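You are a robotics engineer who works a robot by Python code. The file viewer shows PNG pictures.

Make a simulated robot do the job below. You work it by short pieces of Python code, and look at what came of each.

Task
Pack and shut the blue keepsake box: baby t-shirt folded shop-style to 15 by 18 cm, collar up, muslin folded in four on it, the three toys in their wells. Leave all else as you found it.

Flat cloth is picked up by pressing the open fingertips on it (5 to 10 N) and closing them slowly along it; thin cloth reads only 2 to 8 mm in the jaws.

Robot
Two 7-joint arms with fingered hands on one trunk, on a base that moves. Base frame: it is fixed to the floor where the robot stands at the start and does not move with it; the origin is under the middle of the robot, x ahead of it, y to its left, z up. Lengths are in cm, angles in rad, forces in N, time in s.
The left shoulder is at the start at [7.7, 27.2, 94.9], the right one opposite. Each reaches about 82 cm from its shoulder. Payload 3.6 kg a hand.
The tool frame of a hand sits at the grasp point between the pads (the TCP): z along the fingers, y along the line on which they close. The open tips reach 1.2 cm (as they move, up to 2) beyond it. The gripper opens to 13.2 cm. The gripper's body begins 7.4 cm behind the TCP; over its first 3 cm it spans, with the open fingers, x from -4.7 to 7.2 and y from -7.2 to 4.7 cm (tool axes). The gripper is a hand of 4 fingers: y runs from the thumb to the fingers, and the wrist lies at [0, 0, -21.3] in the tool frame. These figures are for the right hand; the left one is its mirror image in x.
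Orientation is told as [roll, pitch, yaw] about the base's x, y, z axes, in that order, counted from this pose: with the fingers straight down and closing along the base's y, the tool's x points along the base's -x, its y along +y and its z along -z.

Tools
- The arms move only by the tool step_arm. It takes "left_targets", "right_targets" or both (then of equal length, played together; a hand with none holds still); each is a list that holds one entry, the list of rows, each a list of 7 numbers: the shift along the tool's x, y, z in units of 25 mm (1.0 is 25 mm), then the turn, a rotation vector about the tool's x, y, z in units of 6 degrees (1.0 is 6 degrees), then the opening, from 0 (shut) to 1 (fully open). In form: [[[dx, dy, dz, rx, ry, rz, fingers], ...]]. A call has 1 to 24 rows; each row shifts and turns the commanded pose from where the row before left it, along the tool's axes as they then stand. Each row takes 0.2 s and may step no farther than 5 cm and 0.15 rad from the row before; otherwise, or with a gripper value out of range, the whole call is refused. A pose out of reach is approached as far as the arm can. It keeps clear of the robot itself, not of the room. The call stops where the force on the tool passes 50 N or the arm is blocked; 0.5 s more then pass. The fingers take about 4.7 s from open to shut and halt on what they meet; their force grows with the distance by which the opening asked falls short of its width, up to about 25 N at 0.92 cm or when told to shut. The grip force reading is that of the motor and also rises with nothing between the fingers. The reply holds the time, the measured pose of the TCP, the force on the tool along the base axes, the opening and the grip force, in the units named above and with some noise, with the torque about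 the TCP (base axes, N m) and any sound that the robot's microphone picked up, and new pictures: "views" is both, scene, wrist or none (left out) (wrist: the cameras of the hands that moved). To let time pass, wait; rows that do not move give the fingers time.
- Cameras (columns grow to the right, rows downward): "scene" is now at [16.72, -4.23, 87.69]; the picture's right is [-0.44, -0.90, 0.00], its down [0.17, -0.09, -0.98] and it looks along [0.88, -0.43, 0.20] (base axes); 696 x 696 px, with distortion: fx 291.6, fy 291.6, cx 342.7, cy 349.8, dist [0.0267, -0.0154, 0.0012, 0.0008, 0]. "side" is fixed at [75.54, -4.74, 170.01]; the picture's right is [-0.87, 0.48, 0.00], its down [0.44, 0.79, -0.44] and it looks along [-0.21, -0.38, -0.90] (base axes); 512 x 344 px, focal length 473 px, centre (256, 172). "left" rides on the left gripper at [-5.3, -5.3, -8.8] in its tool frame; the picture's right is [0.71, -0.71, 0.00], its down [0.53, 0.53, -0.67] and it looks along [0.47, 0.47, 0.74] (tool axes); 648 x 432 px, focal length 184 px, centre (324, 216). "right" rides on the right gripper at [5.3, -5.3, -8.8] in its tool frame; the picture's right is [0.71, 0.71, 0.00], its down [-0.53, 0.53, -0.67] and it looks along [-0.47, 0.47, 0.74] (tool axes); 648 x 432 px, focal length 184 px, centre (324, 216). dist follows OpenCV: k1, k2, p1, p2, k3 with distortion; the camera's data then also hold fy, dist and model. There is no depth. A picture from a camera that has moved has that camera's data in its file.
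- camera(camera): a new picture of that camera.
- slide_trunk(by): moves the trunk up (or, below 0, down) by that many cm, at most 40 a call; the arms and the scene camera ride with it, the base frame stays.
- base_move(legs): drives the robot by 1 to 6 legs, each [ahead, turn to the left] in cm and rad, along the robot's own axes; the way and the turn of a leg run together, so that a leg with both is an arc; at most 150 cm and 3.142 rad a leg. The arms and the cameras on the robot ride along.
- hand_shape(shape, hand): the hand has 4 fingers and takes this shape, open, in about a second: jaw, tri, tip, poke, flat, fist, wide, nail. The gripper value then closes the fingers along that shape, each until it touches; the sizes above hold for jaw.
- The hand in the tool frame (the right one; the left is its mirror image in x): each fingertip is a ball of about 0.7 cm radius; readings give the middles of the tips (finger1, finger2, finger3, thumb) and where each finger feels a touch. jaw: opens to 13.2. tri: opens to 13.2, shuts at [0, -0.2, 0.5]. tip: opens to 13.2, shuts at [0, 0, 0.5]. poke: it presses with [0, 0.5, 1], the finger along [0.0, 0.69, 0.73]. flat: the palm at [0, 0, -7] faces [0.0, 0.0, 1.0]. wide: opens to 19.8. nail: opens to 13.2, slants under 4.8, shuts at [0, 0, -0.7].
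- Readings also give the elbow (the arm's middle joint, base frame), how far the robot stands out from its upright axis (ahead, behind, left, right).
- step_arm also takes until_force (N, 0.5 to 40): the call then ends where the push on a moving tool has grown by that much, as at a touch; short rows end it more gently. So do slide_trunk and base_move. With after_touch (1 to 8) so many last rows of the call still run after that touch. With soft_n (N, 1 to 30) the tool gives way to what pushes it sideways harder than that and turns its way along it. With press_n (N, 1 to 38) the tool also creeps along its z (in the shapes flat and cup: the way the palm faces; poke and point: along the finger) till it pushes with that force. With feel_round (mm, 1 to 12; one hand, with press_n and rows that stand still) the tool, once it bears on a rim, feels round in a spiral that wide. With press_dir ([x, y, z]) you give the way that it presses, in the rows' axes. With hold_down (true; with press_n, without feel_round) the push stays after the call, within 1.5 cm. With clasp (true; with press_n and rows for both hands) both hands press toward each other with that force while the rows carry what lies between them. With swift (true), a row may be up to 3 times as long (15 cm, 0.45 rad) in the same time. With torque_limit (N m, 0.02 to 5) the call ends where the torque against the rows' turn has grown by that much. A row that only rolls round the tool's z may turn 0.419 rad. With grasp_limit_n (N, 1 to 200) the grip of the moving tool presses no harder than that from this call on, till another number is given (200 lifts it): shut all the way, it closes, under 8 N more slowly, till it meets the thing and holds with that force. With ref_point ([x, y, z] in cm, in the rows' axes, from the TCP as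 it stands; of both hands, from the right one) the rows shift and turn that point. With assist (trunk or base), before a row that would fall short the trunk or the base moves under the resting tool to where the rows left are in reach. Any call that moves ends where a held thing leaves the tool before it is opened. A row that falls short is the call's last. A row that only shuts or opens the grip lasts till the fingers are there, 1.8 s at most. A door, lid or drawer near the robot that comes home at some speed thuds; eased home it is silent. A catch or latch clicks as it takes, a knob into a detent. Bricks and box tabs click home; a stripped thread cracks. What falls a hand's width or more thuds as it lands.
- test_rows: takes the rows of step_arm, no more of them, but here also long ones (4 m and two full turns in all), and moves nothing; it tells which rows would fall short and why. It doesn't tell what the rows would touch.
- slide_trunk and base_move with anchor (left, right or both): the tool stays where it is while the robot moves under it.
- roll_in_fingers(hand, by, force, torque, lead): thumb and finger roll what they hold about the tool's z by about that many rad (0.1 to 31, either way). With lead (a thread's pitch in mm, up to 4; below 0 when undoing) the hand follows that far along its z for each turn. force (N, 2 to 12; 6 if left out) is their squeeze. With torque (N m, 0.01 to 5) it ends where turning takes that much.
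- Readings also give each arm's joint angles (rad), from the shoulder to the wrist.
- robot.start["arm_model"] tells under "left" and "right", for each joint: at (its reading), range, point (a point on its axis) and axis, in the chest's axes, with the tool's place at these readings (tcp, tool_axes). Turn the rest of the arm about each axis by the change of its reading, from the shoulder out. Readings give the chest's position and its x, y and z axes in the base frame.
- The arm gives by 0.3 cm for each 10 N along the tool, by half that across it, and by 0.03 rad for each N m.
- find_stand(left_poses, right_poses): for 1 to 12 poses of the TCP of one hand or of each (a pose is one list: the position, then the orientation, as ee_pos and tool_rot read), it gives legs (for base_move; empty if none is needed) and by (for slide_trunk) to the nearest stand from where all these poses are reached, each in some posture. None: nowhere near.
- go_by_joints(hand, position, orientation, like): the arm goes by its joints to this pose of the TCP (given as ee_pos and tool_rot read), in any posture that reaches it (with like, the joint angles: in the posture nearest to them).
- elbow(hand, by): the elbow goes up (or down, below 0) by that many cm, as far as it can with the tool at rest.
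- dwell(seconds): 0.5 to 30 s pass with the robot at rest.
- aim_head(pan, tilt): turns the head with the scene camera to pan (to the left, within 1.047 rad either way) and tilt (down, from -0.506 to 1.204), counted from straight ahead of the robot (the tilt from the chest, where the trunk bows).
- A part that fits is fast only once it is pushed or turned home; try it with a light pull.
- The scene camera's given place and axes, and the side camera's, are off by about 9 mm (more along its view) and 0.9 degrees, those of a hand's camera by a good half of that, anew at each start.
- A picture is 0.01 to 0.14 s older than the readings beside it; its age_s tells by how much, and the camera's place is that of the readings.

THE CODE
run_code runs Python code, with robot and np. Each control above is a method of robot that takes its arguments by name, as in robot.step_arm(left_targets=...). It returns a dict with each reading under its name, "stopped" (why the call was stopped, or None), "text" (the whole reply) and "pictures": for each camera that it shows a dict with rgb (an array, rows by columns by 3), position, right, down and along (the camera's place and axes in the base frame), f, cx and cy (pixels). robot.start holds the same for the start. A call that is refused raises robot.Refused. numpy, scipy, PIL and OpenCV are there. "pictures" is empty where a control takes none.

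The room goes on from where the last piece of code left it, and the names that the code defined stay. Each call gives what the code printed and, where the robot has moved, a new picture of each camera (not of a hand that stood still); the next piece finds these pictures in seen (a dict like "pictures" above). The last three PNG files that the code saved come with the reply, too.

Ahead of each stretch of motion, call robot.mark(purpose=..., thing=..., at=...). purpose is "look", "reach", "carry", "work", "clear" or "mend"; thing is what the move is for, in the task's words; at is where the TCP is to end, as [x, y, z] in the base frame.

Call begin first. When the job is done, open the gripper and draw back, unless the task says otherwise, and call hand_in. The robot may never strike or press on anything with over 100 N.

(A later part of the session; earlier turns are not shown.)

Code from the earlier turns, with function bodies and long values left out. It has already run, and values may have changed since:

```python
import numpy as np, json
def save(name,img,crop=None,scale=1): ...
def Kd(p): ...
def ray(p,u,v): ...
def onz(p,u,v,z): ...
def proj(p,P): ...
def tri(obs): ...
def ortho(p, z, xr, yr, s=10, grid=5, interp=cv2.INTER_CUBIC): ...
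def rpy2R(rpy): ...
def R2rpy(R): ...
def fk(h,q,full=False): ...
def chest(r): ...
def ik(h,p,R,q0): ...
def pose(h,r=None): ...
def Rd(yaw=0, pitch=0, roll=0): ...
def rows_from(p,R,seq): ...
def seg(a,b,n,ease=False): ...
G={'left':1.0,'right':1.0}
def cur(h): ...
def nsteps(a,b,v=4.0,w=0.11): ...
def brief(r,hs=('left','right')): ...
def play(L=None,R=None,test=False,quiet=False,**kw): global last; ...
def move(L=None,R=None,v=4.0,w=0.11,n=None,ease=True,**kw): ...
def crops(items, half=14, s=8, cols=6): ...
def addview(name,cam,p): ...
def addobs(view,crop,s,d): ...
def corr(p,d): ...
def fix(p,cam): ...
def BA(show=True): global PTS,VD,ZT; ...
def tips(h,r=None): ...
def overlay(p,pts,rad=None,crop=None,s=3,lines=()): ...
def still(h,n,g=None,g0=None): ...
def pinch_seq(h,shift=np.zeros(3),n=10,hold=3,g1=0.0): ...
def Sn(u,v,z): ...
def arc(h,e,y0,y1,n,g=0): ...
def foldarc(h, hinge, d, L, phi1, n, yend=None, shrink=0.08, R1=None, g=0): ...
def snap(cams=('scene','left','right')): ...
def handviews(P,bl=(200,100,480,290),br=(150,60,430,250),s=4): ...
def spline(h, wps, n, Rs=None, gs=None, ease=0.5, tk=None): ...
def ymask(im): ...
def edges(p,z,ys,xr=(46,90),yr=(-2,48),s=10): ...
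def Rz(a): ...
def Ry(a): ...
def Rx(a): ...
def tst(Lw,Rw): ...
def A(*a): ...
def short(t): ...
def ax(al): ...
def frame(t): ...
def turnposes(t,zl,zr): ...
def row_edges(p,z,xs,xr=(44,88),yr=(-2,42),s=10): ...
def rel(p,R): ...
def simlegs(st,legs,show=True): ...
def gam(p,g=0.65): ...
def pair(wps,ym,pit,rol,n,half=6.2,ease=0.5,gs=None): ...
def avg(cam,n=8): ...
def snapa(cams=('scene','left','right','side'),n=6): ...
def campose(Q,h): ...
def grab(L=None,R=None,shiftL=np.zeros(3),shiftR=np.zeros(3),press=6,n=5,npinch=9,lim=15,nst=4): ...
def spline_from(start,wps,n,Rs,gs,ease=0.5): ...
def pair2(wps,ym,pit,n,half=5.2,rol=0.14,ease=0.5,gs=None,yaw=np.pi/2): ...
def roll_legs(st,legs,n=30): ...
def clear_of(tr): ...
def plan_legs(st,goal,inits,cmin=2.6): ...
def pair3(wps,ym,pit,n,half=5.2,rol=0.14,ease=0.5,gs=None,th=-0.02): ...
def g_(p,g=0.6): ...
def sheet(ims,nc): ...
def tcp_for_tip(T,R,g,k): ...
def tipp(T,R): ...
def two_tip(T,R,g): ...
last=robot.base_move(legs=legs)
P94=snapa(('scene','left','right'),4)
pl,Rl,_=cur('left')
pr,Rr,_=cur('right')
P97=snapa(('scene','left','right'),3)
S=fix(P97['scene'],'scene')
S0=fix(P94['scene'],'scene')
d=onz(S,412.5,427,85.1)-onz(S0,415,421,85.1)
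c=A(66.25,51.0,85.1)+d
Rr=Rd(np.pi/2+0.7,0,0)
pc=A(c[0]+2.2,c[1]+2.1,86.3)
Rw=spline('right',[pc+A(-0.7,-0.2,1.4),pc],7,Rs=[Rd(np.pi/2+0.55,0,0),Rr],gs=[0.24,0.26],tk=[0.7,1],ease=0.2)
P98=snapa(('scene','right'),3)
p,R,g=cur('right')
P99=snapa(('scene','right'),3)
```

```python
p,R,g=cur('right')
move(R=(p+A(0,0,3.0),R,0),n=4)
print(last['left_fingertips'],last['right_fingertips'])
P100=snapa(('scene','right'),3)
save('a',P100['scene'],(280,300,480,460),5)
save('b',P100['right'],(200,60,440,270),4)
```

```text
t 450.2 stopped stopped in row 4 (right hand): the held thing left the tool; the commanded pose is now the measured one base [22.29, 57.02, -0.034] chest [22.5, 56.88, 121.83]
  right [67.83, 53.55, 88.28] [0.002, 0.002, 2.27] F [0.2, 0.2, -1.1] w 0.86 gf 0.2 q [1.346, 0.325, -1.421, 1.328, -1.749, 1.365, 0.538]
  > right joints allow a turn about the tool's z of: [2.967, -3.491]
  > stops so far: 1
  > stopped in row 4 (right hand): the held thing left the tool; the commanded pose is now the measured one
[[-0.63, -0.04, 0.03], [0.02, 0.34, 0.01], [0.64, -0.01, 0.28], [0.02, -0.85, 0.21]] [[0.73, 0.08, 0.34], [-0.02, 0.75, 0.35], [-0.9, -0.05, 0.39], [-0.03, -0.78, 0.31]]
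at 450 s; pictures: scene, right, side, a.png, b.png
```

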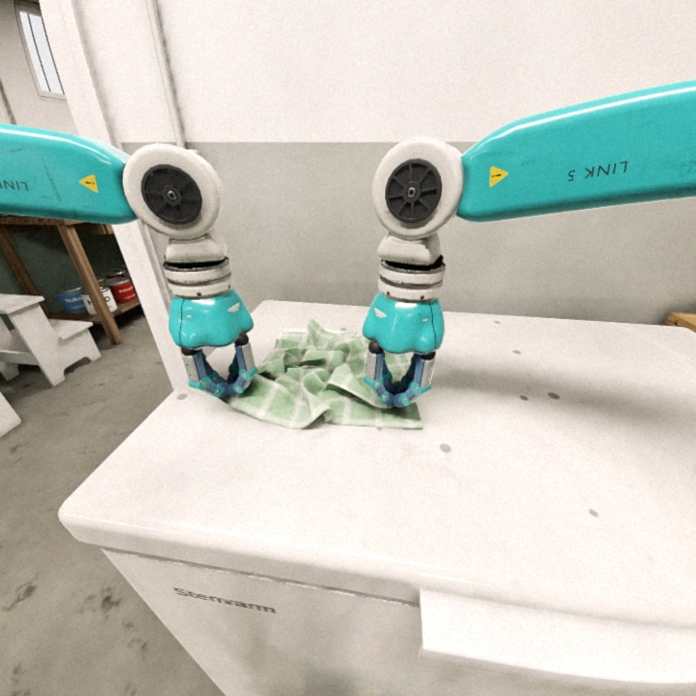

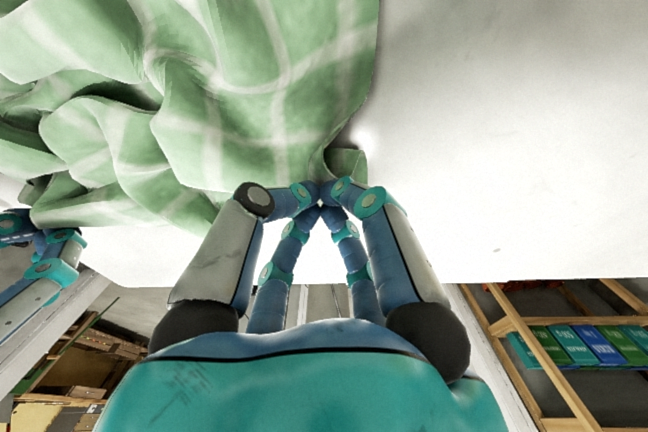

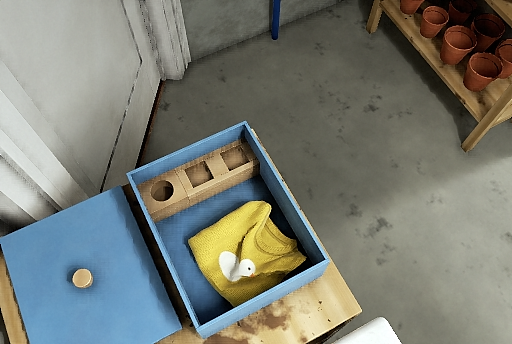

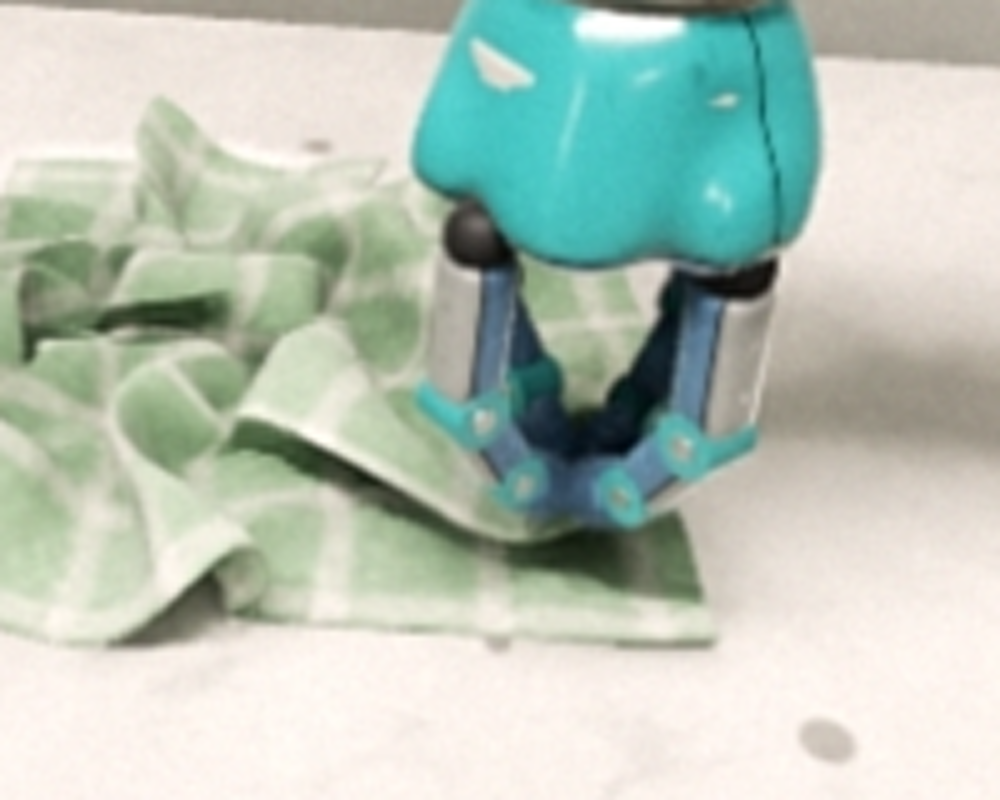

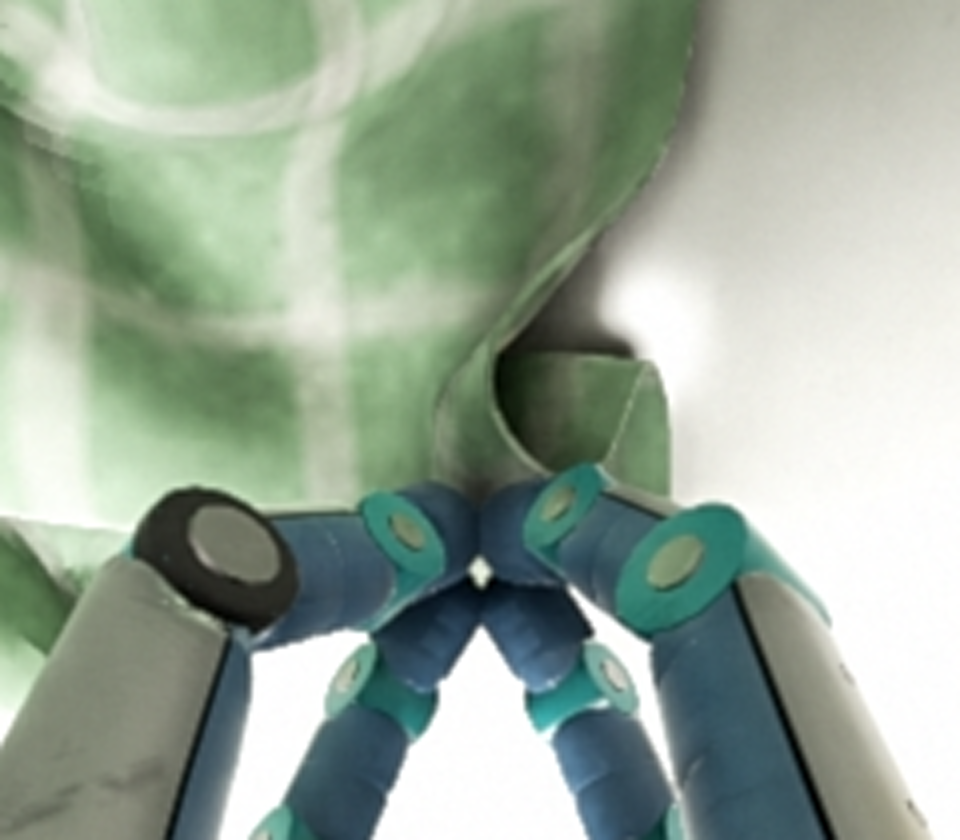

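```python
S=fix(P100['scene'],'scene')
d=onz(S,423.5,429,85.1)-onz(S0,415,421,85.1); c=A(66.25,51.0,85.1)+d; print(c,onz(S,345,424,85.1)-onz(S0,415,421,85.1)+A(66.25,51,85.1))
G['right']=0.06
Rr=Rd(np.pi,0,0)
robot.mark(purpose='mend',thing='muslin',at=[65.9,53.7,86.2])
p,R,g=cur('right')
move(R=(A(65.0,52.8,91.0),Rd(np.pi-0.1,0,0),0.34),n=7,quiet=True)
last=robot.hand_shape(shape='tip',hand='right'); G['right']=1.0
print(last['right_fingertips'],last['right_width'])
pc=A(c[0]+1.15,c[1]+3.55,86.45)
Rw=spline('right',[pc+A(-0.5,-0.3,2.8),pc],15,Rs=[Rr,Rr],gs=[0.3,0.3],tk=[0.8,1],ease=0.0)
play(None,Rw); print(last['right_fingertips'])
P101=snapa(('scene','right'),3)
save('a',P101['scene'],(280,300,480,460),5)
save('b',P101['right'],(170,60,470,270),3.5)
```

```text
[65.08 50.14 85.1 ] [64.72 59.38 85.1 ]
[[9.3, -0.01, -0.68], [0.03, 7.24, 0.59], [-9.36, -0.04, -0.63], [0.02, -7.06, 0.56]] 12.56
t 456.7 stopped None base [22.29, 57.02, -0.034] chest [22.5, 56.87, 121.83]
  right [66.17, 53.71, 86.47] [-0.002, -0.002, -3.138] F [0.1, 0.1, -0.9] w 3.78 gf 0.1 q [1.34, 0.328, -1.484, 1.375, -1.749, 1.307, -0.281]
  > right joints allow a turn about the tool's z of: [3.84, -2.618]
  > stops so far: 1
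[[9.63, -0.06, -0.91], [0.04, 2.47, 0.58], [-9.62, -0.01, -0.91], [0.03, -2.56, 0.45]]
at 457 s; pictures: scene, right, side, a.png, b.png
```

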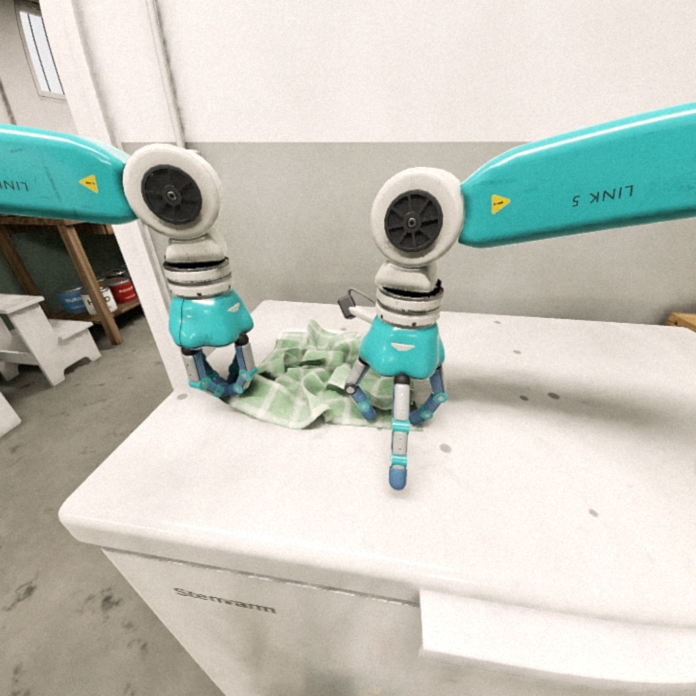

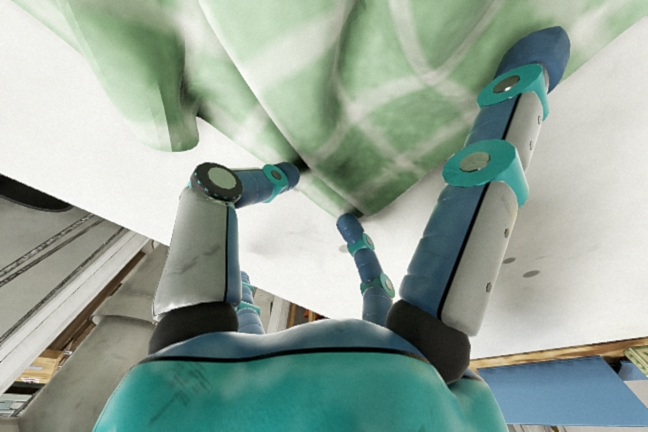

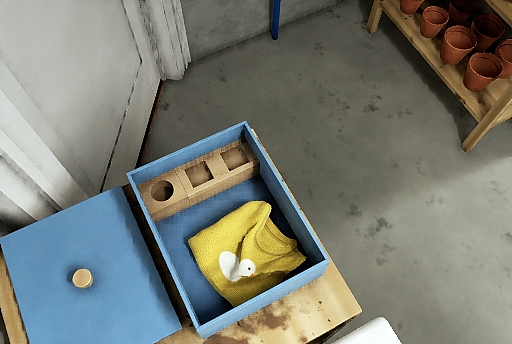

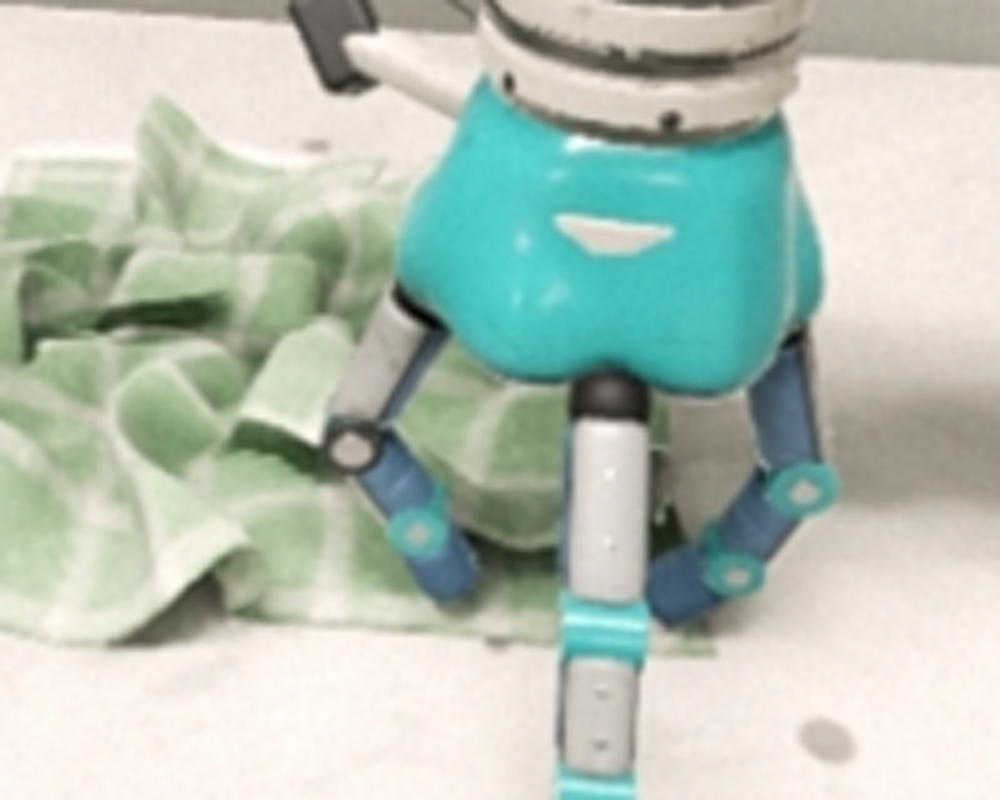

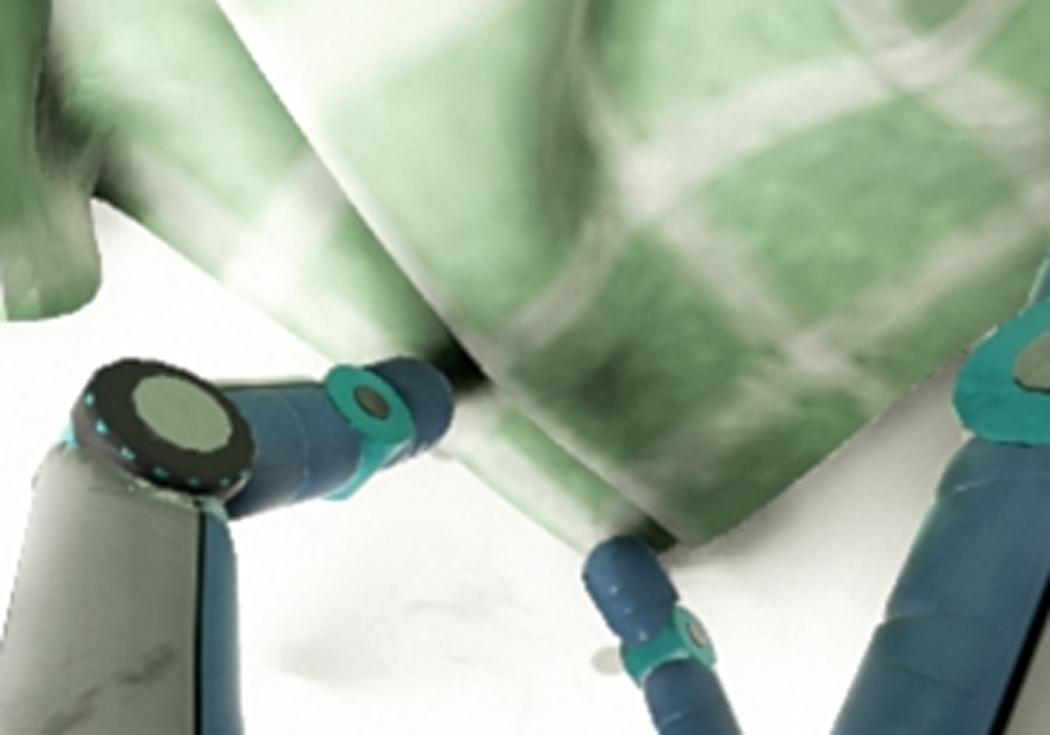

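```python
p,R,g=cur('right')
grab(R=(A(66.05,53.6,86.1),R,0.3),press=8,n=2,npinch=12,lim=18,nst=4)
P102=snapa(('scene','right'),3)
save('a',P102['scene'],(280,300,480,460),5)
save('b',P102['right'],(170,60,470,270),3.5)
```

```text
t 458.4 stopped None base [22.29, 57.02, -0.034] chest [22.43, 56.87, 121.83]
  right [66.09, 53.69, 85.96] [-0.001, 0.002, -3.136] F [-0.3, -0.6, 7.3] w 4.14 gf 0.1 q [1.333, 0.323, -1.491, 1.372, -1.759, 1.299, -0.281]
  > left_mean force: [-0.07, -0.06, -0.12]
  > right_mean force: [-0.19, -0.73, 5.64]
  > right joints allow a turn about the tool's z of: [3.84, -2.618]
  > stops so far: 1
t 464.8 stopped None base [22.29, 57.02, -0.034] chest [22.4, 56.88, 121.83]
  right [66.12, 53.77, 85.63] [-0.005, 0.003, -3.136] F [-0.4, 0.4, 8.3] w 1.4 gf 18.2 q [1.328, 0.319, -1.494, 1.365, -1.765, 1.29, -0.283]
  > left_mean force: [-0.02, -0.11, -0.1]
  > right_mean force: [-0.27, 0.19, 8.39]
  > right_touch: [-, -, [-7.72, 0.06, 0.92], -]
  > right joints allow a turn about the tool's z of: [3.84, -2.618]
  > stops so far: 1
[[-0.63, -0.04, 0.03], [0.02, 0.34, 0.01], [0.64, -0.01, 0.28], [0.02, -0.85, 0.21]] [[7.71, 0.01, 0.27], [-0.05, 0.56, 0.08], [-7.64, 0.03, 0.38], [-0.05, -0.59, 0.06]]
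at 465 s; pictures: scene, right, side, a.png, b.png
```

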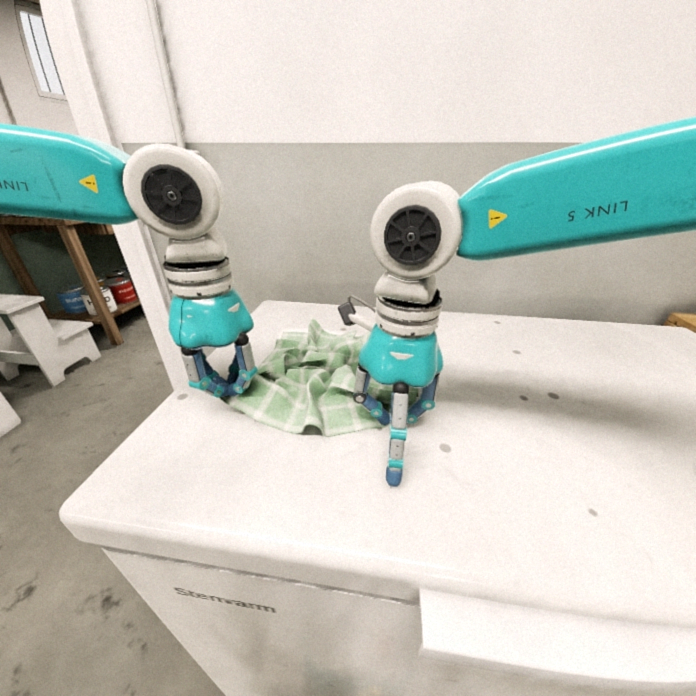

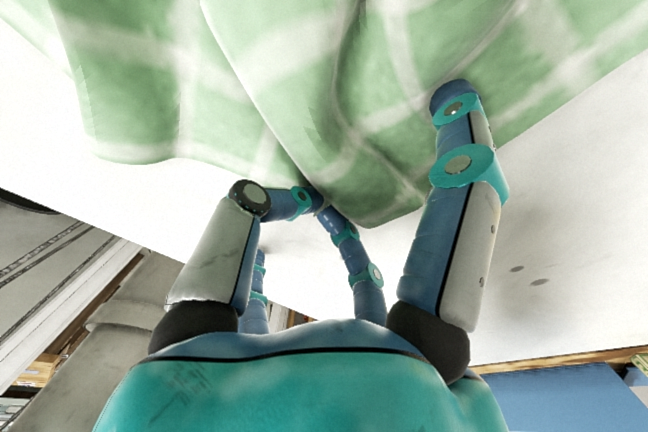

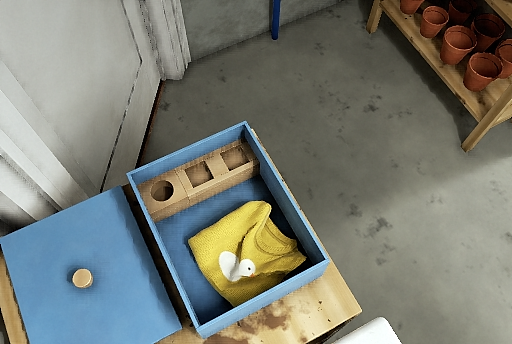

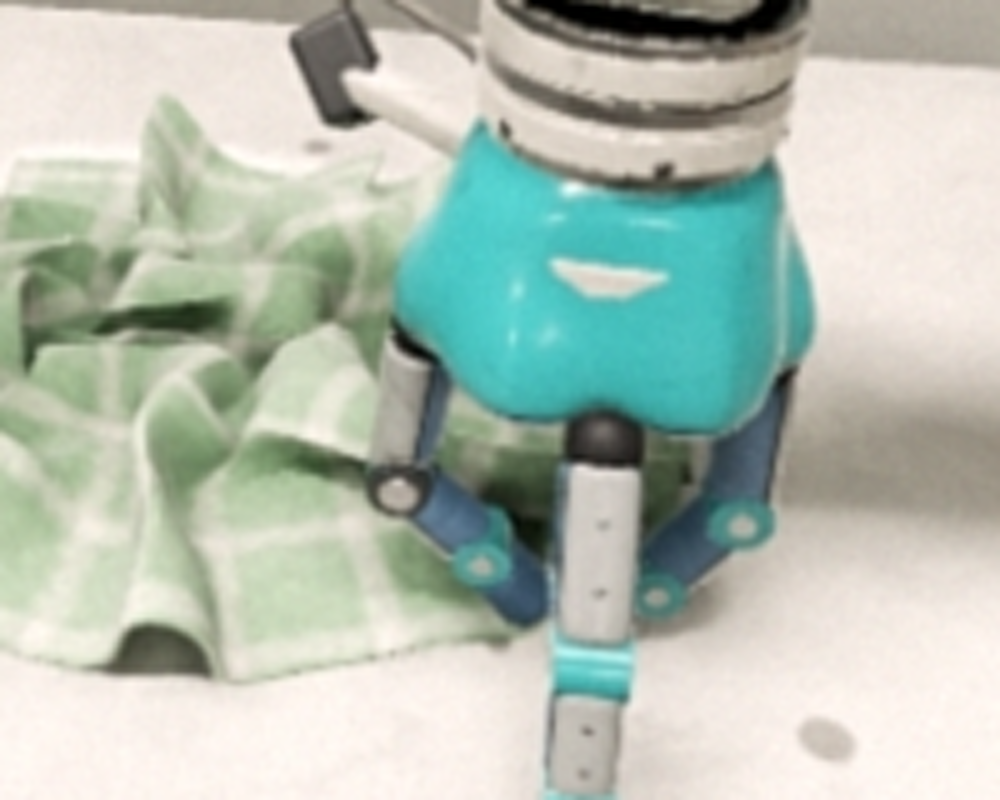

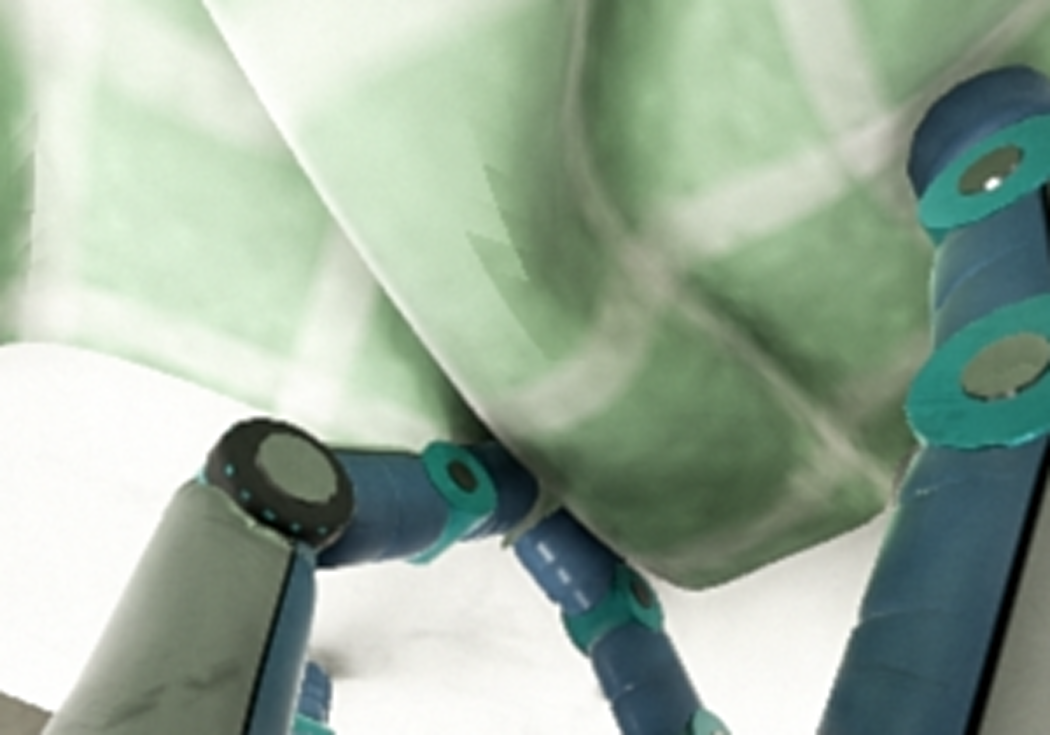

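```python
robot.mark(purpose='work',thing='muslin',at=[67,62,104])
pl,Rl,_=cur('left');pr,Rr,_=cur('right')
Lw=spline('left',[A(66.8,74.6,90.5),A(67,75.0,103)],10,Rs=[Rl,Rd(np.pi/2-0.1,-0.1,0)],gs=[0,0],tk=[0.25,1])
Rw=spline('right',[A(66.0,53.2,89.5),A(67,50.5,103)],10,Rs=[Rr,Rd(np.pi,-0.1,0)],gs=[0,0],tk=[0.25,1])
play(Lw,Rw)
print(last['left_fingertips'],last['right_fingertips'])
P103=snapa(('scene','left','right'),3)
save('a',P103['scene'],(130,170,530,470),3)
```

```text
t 467.3 stopped None base [22.29, 57.02, -0.034] chest [22.52, 56.9, 121.85]
  left [67.03, 74.95, 103.02] [-0.101, -0.007, 1.471] F [0.0, -0.4, -0.4] w 1.46 gf 18.1 q [1.292, 0.956, -1.096, 1.946, -1.677, 1.607, 1.169]
  right [66.99, 50.4, 102.6] [0.0, 0.093, 3.136] F [0.4, 0.2, -1.0] w 1.2 gf 17.4 q [1.56, 0.567, -1.33, 1.66, -1.609, 1.492, -0.197]
  > left joints allow a turn about the tool's z of: [4.189, -1.745]
  > right joints allow a turn about the tool's z of: [3.142, -2.793]
  > stops so far: 1
[[-0.63, -0.04, 0.03], [0.02, 0.34, 0.01], [0.64, -0.01, 0.28], [0.02, -0.85, 0.21]] [[7.45, -0.01, 0.37], [-0.05, 0.56, 0.08], [-7.64, 0.01, 0.37], [0.0, -0.53, 0.15]]
at 467 s; pictures: scene, right, left, side, a.png
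```

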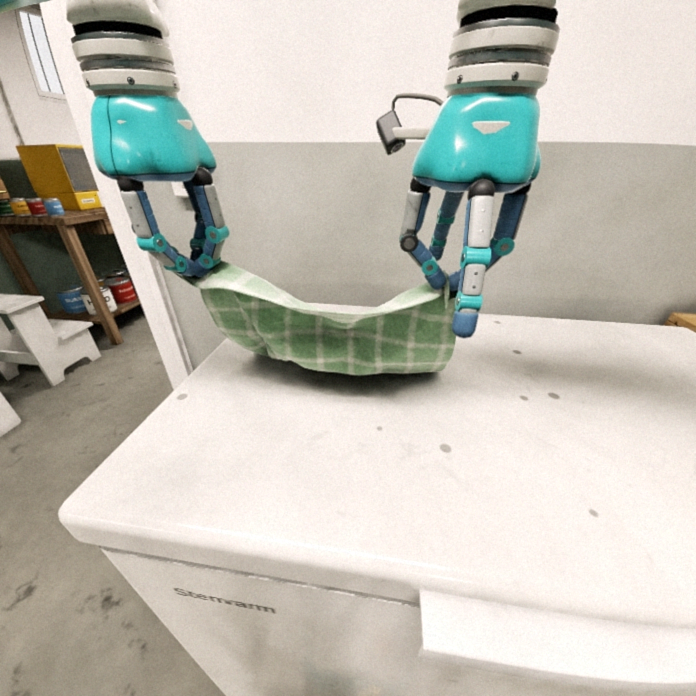

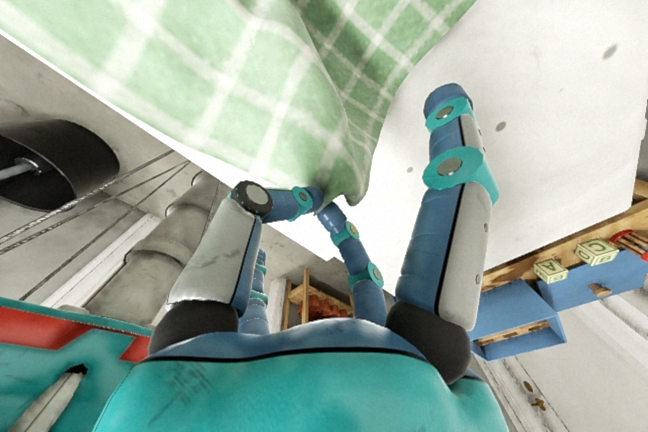

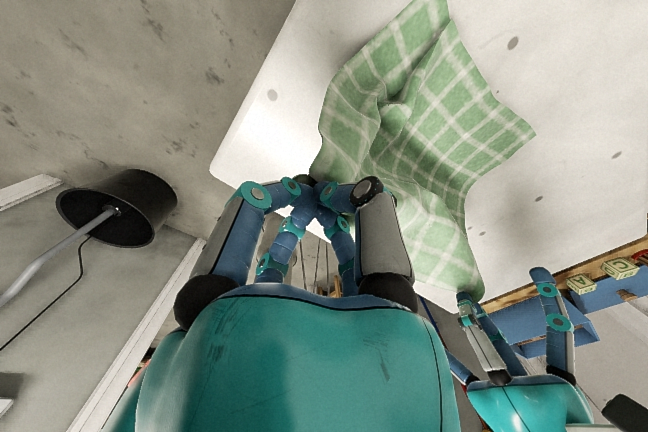

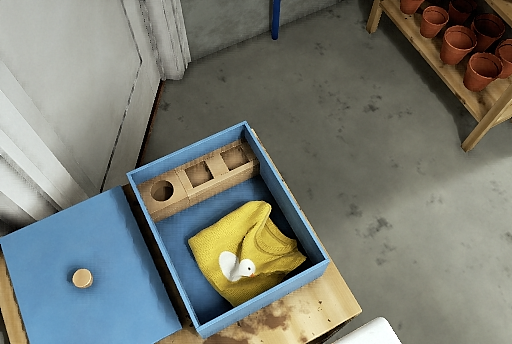

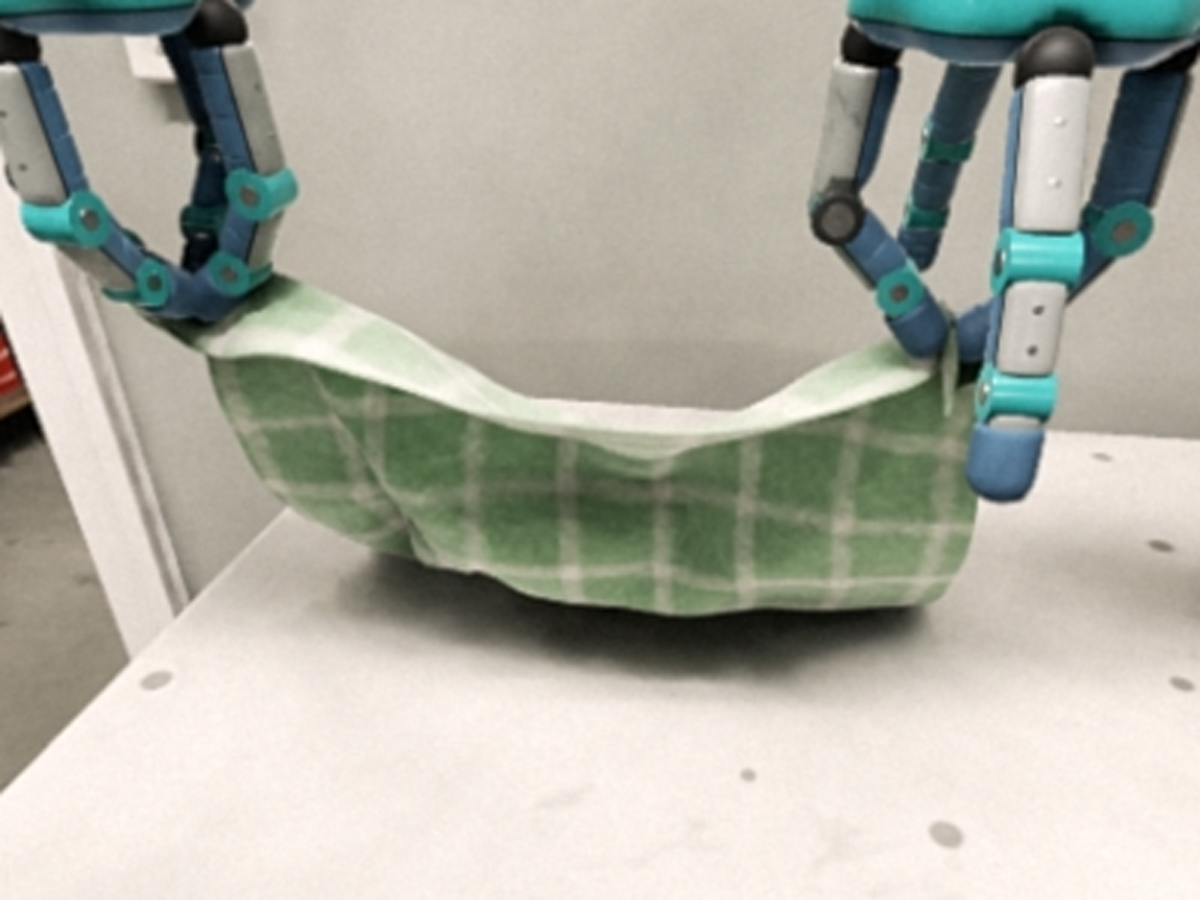

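```python
Lw=spline('left',[A(66,75.0,114),A(60,75.0,122.5)],11,Rs=[Rd(np.pi/2-0.05,-0.15,-0.05),Rd(np.pi/2-0.05,-0.1,-0.1)],gs=[0,0])
Rw=spline('right',[A(66,49.2,114),A(60,48.7,122.5)],11,Rs=[Rd(np.pi,-0.15,0.05),Rd(np.pi,-0.1,0.1)],gs=[0,0])
t=short(tst(Lw,Rw));print(t)
if 'every row' in t:
    play(Lw,Rw)
    print(last['left_fingertips'],last['right_fingertips'])
    P104=snapa(('scene','left','right'),3)
    save('a',P104['scene'],None,1.5)
```

```text
every row is in reach
t 470.5 stopped None base [22.29, 57.02, -0.034] chest [22.54, 56.91, 121.76]
  left [60.04, 75.0, 122.5] [-0.105, 0.089, 1.517] F [0.2, -0.2, -0.7] w 1.46 gf 17.3 q [1.646, 1.129, -0.897, 2.014, -1.178, 1.784, 1.328]
  right [59.98, 48.72, 122.46] [-0.098, 0.098, -3.138] F [0.3, 0.1, -1.2] w 1.2 gf 17.8 q [1.817, 0.775, -1.038, 1.815, -1.234, 1.709, -0.106]
  > left joints allow a turn about the tool's z of: [4.363, -1.745]
  > right joints allow a turn about the tool's z of: [4.014, -2.967]
  > stops so far: 1
[[-0.63, -0.04, 0.03], [0.02, 0.34, 0.01], [0.82, -0.02, 0.33], [0.02, -0.85, 0.21]] [[7.45, -0.01, 0.37], [-0.05, 0.56, 0.08], [-7.64, 0.01, 0.37], [0.0, -0.53, 0.15]]
at 471 s; pictures: scene, right, left, side, a.png
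```

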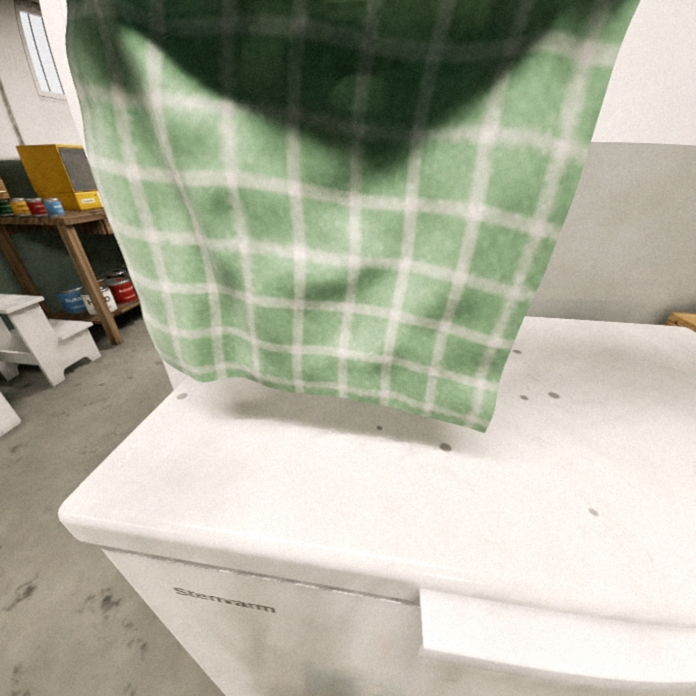

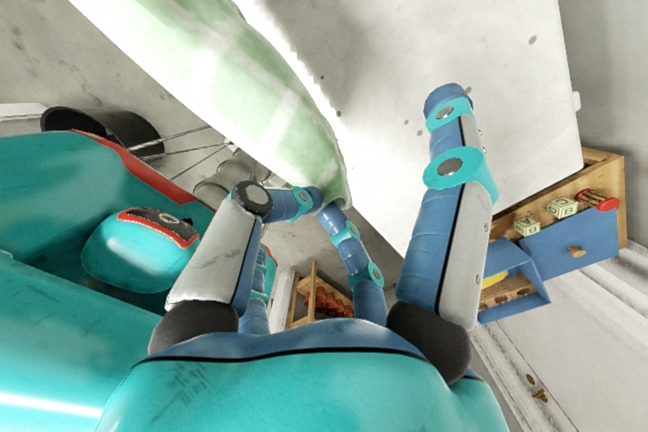

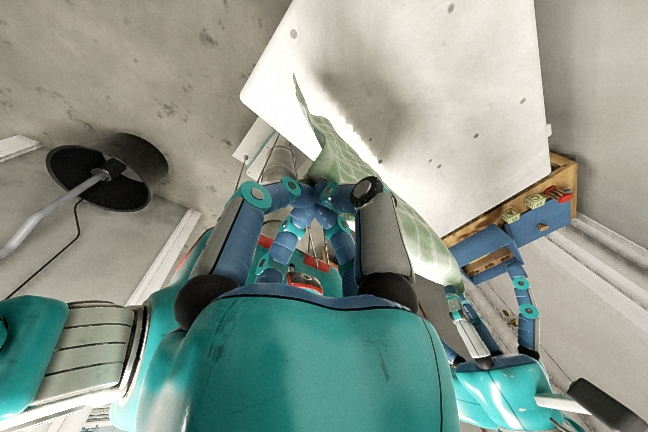

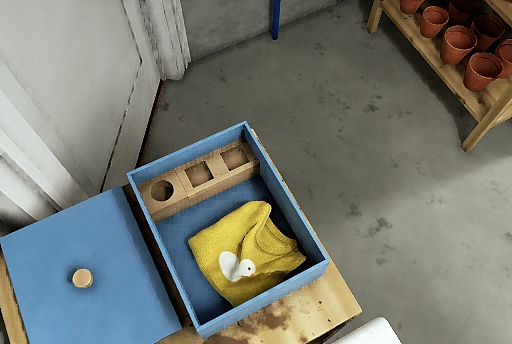

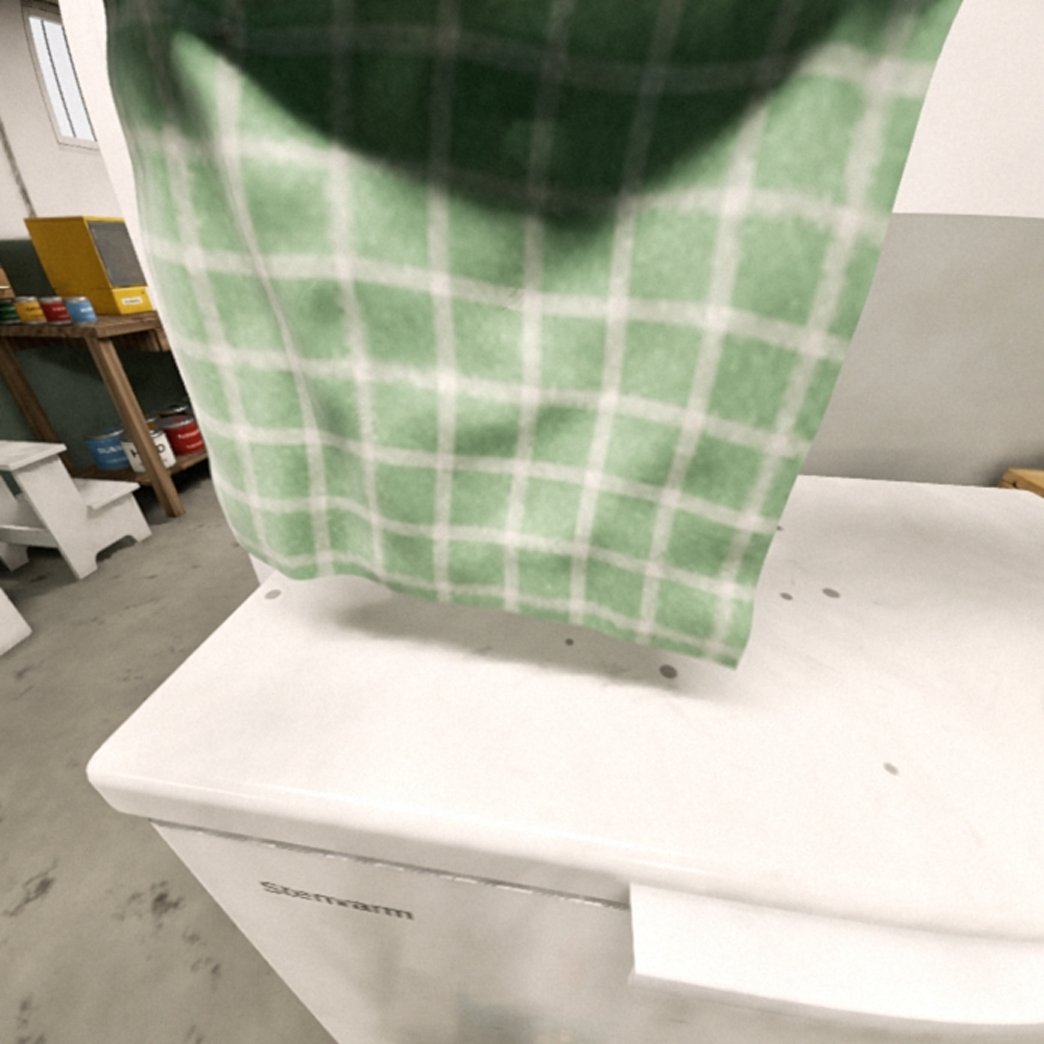

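```python
S=fix(P104['scene'],'scene');Lc=fix(P104['left'],'left');Rc=fix(P104['right'],'right')
print('BL',tri([(S,158,358),(Lc,293,73)]))
def onx(p,u,v,x):
    o,r=ray(p,u,v); return o+r*(x-o[0])/r[0]
for x in (59,60,61): print(x,onx(S,486,433,x).round(1),onx(S,342,397,x).round(1),onx(S,200,382,x).round(1),onx(S,353,199,x).round(1),onx(S,351,259,x).round(1),onx(S,297,254,x).round(1))
save('a',P104['left'],(250,40,490,320),4)
save('b',P104['right'],(150,0,420,260),4)
```

```text
BL (array([63.41, 78.79, 93.95]), [0.1, 0.1])
59 [59.  46.6 91.8] [59.  59.1 94.4] [59.  71.7 94.8] [ 59.   58.5 109.5] [ 59.   58.6 106. ] [ 59.   62.1 106.2]
60 [60.  46.1 90.8] [60.  59.2 93.6] [60.  72.4 94. ] [ 60.   58.6 109.4] [ 60.   58.7 105.8] [ 60.   62.4 106. ]
61 [61.  45.5 89.8] [61.  59.3 92.7] [61.  73.2 93.1] [ 61.   58.7 109.3] [ 61.   58.7 105.5] [ 61.   62.6 105.7]
at 471 s; pictures: a.png, b.png
```

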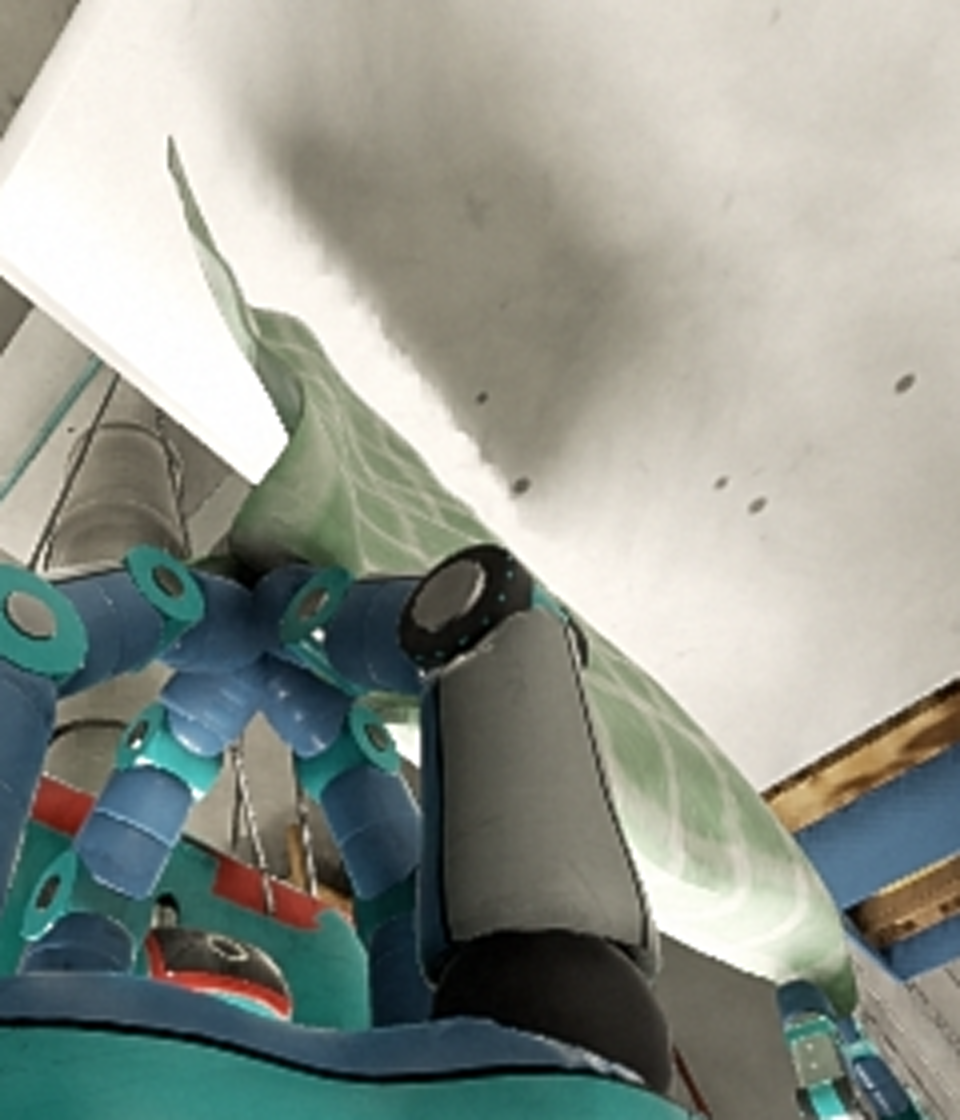

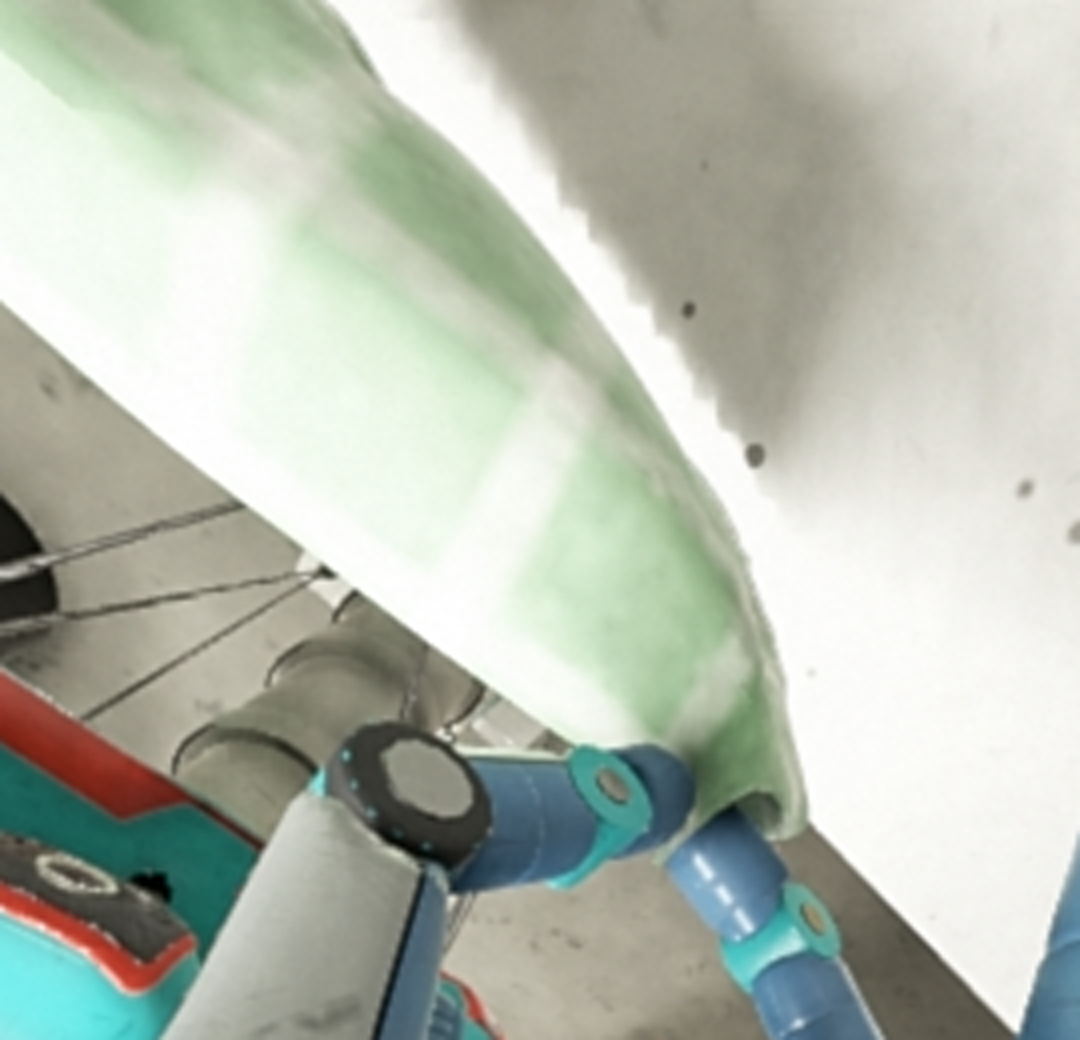

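```python
robot.mark(purpose='work',thing='muslin',at=[75,62,103])
W=[(58.0,116.5),(62,112.8),(69,107.8),(75,103.2)]
Lw=spline('left',[A(x,75.1,z) for x,z in W],14,Rs=[Rd(np.pi/2-0.05,p,-0.08) for p in (-0.05,-0.05,-0.1,-0.15)],gs=[0]*4)
Rw=spline('right',[A(x,y,z+0.8) for (x,z),y in zip(W,(48.3,48.0,47.9,47.9))],14,Rs=[Rd(np.pi,p,0.08) for p in (-0.05,-0.05,-0.1,-0.15)],gs=[0]*4)
t=short(tst(Lw,Rw));print(t)
if 'every row' in t:
    play(Lw,Rw)
    P105=snapa(('scene','left','right'),3)
    save('a',P105['scene'],(100,170,600,520),2.4)
    save('b',ortho(gam(fix(P105['scene'],'scene'),1.5),85.2,(50,80),(40,84),22,grid=2))
```

```text
every row is in reach
t 474.0 stopped None base [22.29, 57.02, -0.034] chest [22.54, 56.92, 121.76]
  left [74.98, 74.97, 103.1] [-0.152, 0.071, 1.504] F [0.2, -0.6, -0.7] w 1.44 gf 18.0 q [1.335, 0.904, -1.131, 1.648, -1.677, 1.482, 0.977]
  right [75.05, 47.88, 104.09] [-0.082, 0.15, -3.142] F [0.1, 0.7, -1.1] w 1.2 gf 18.1 q [1.531, 0.593, -1.265, 1.421, -1.63, 1.436, -0.478]
  > left joints allow a turn about the tool's z of: [3.84, -2.094]
  > right joints allow a turn about the tool's z of: [3.491, -2.443]
  > stops so far: 1
at 474 s; pictures: scene, right, left, side, a.png, b.png
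```

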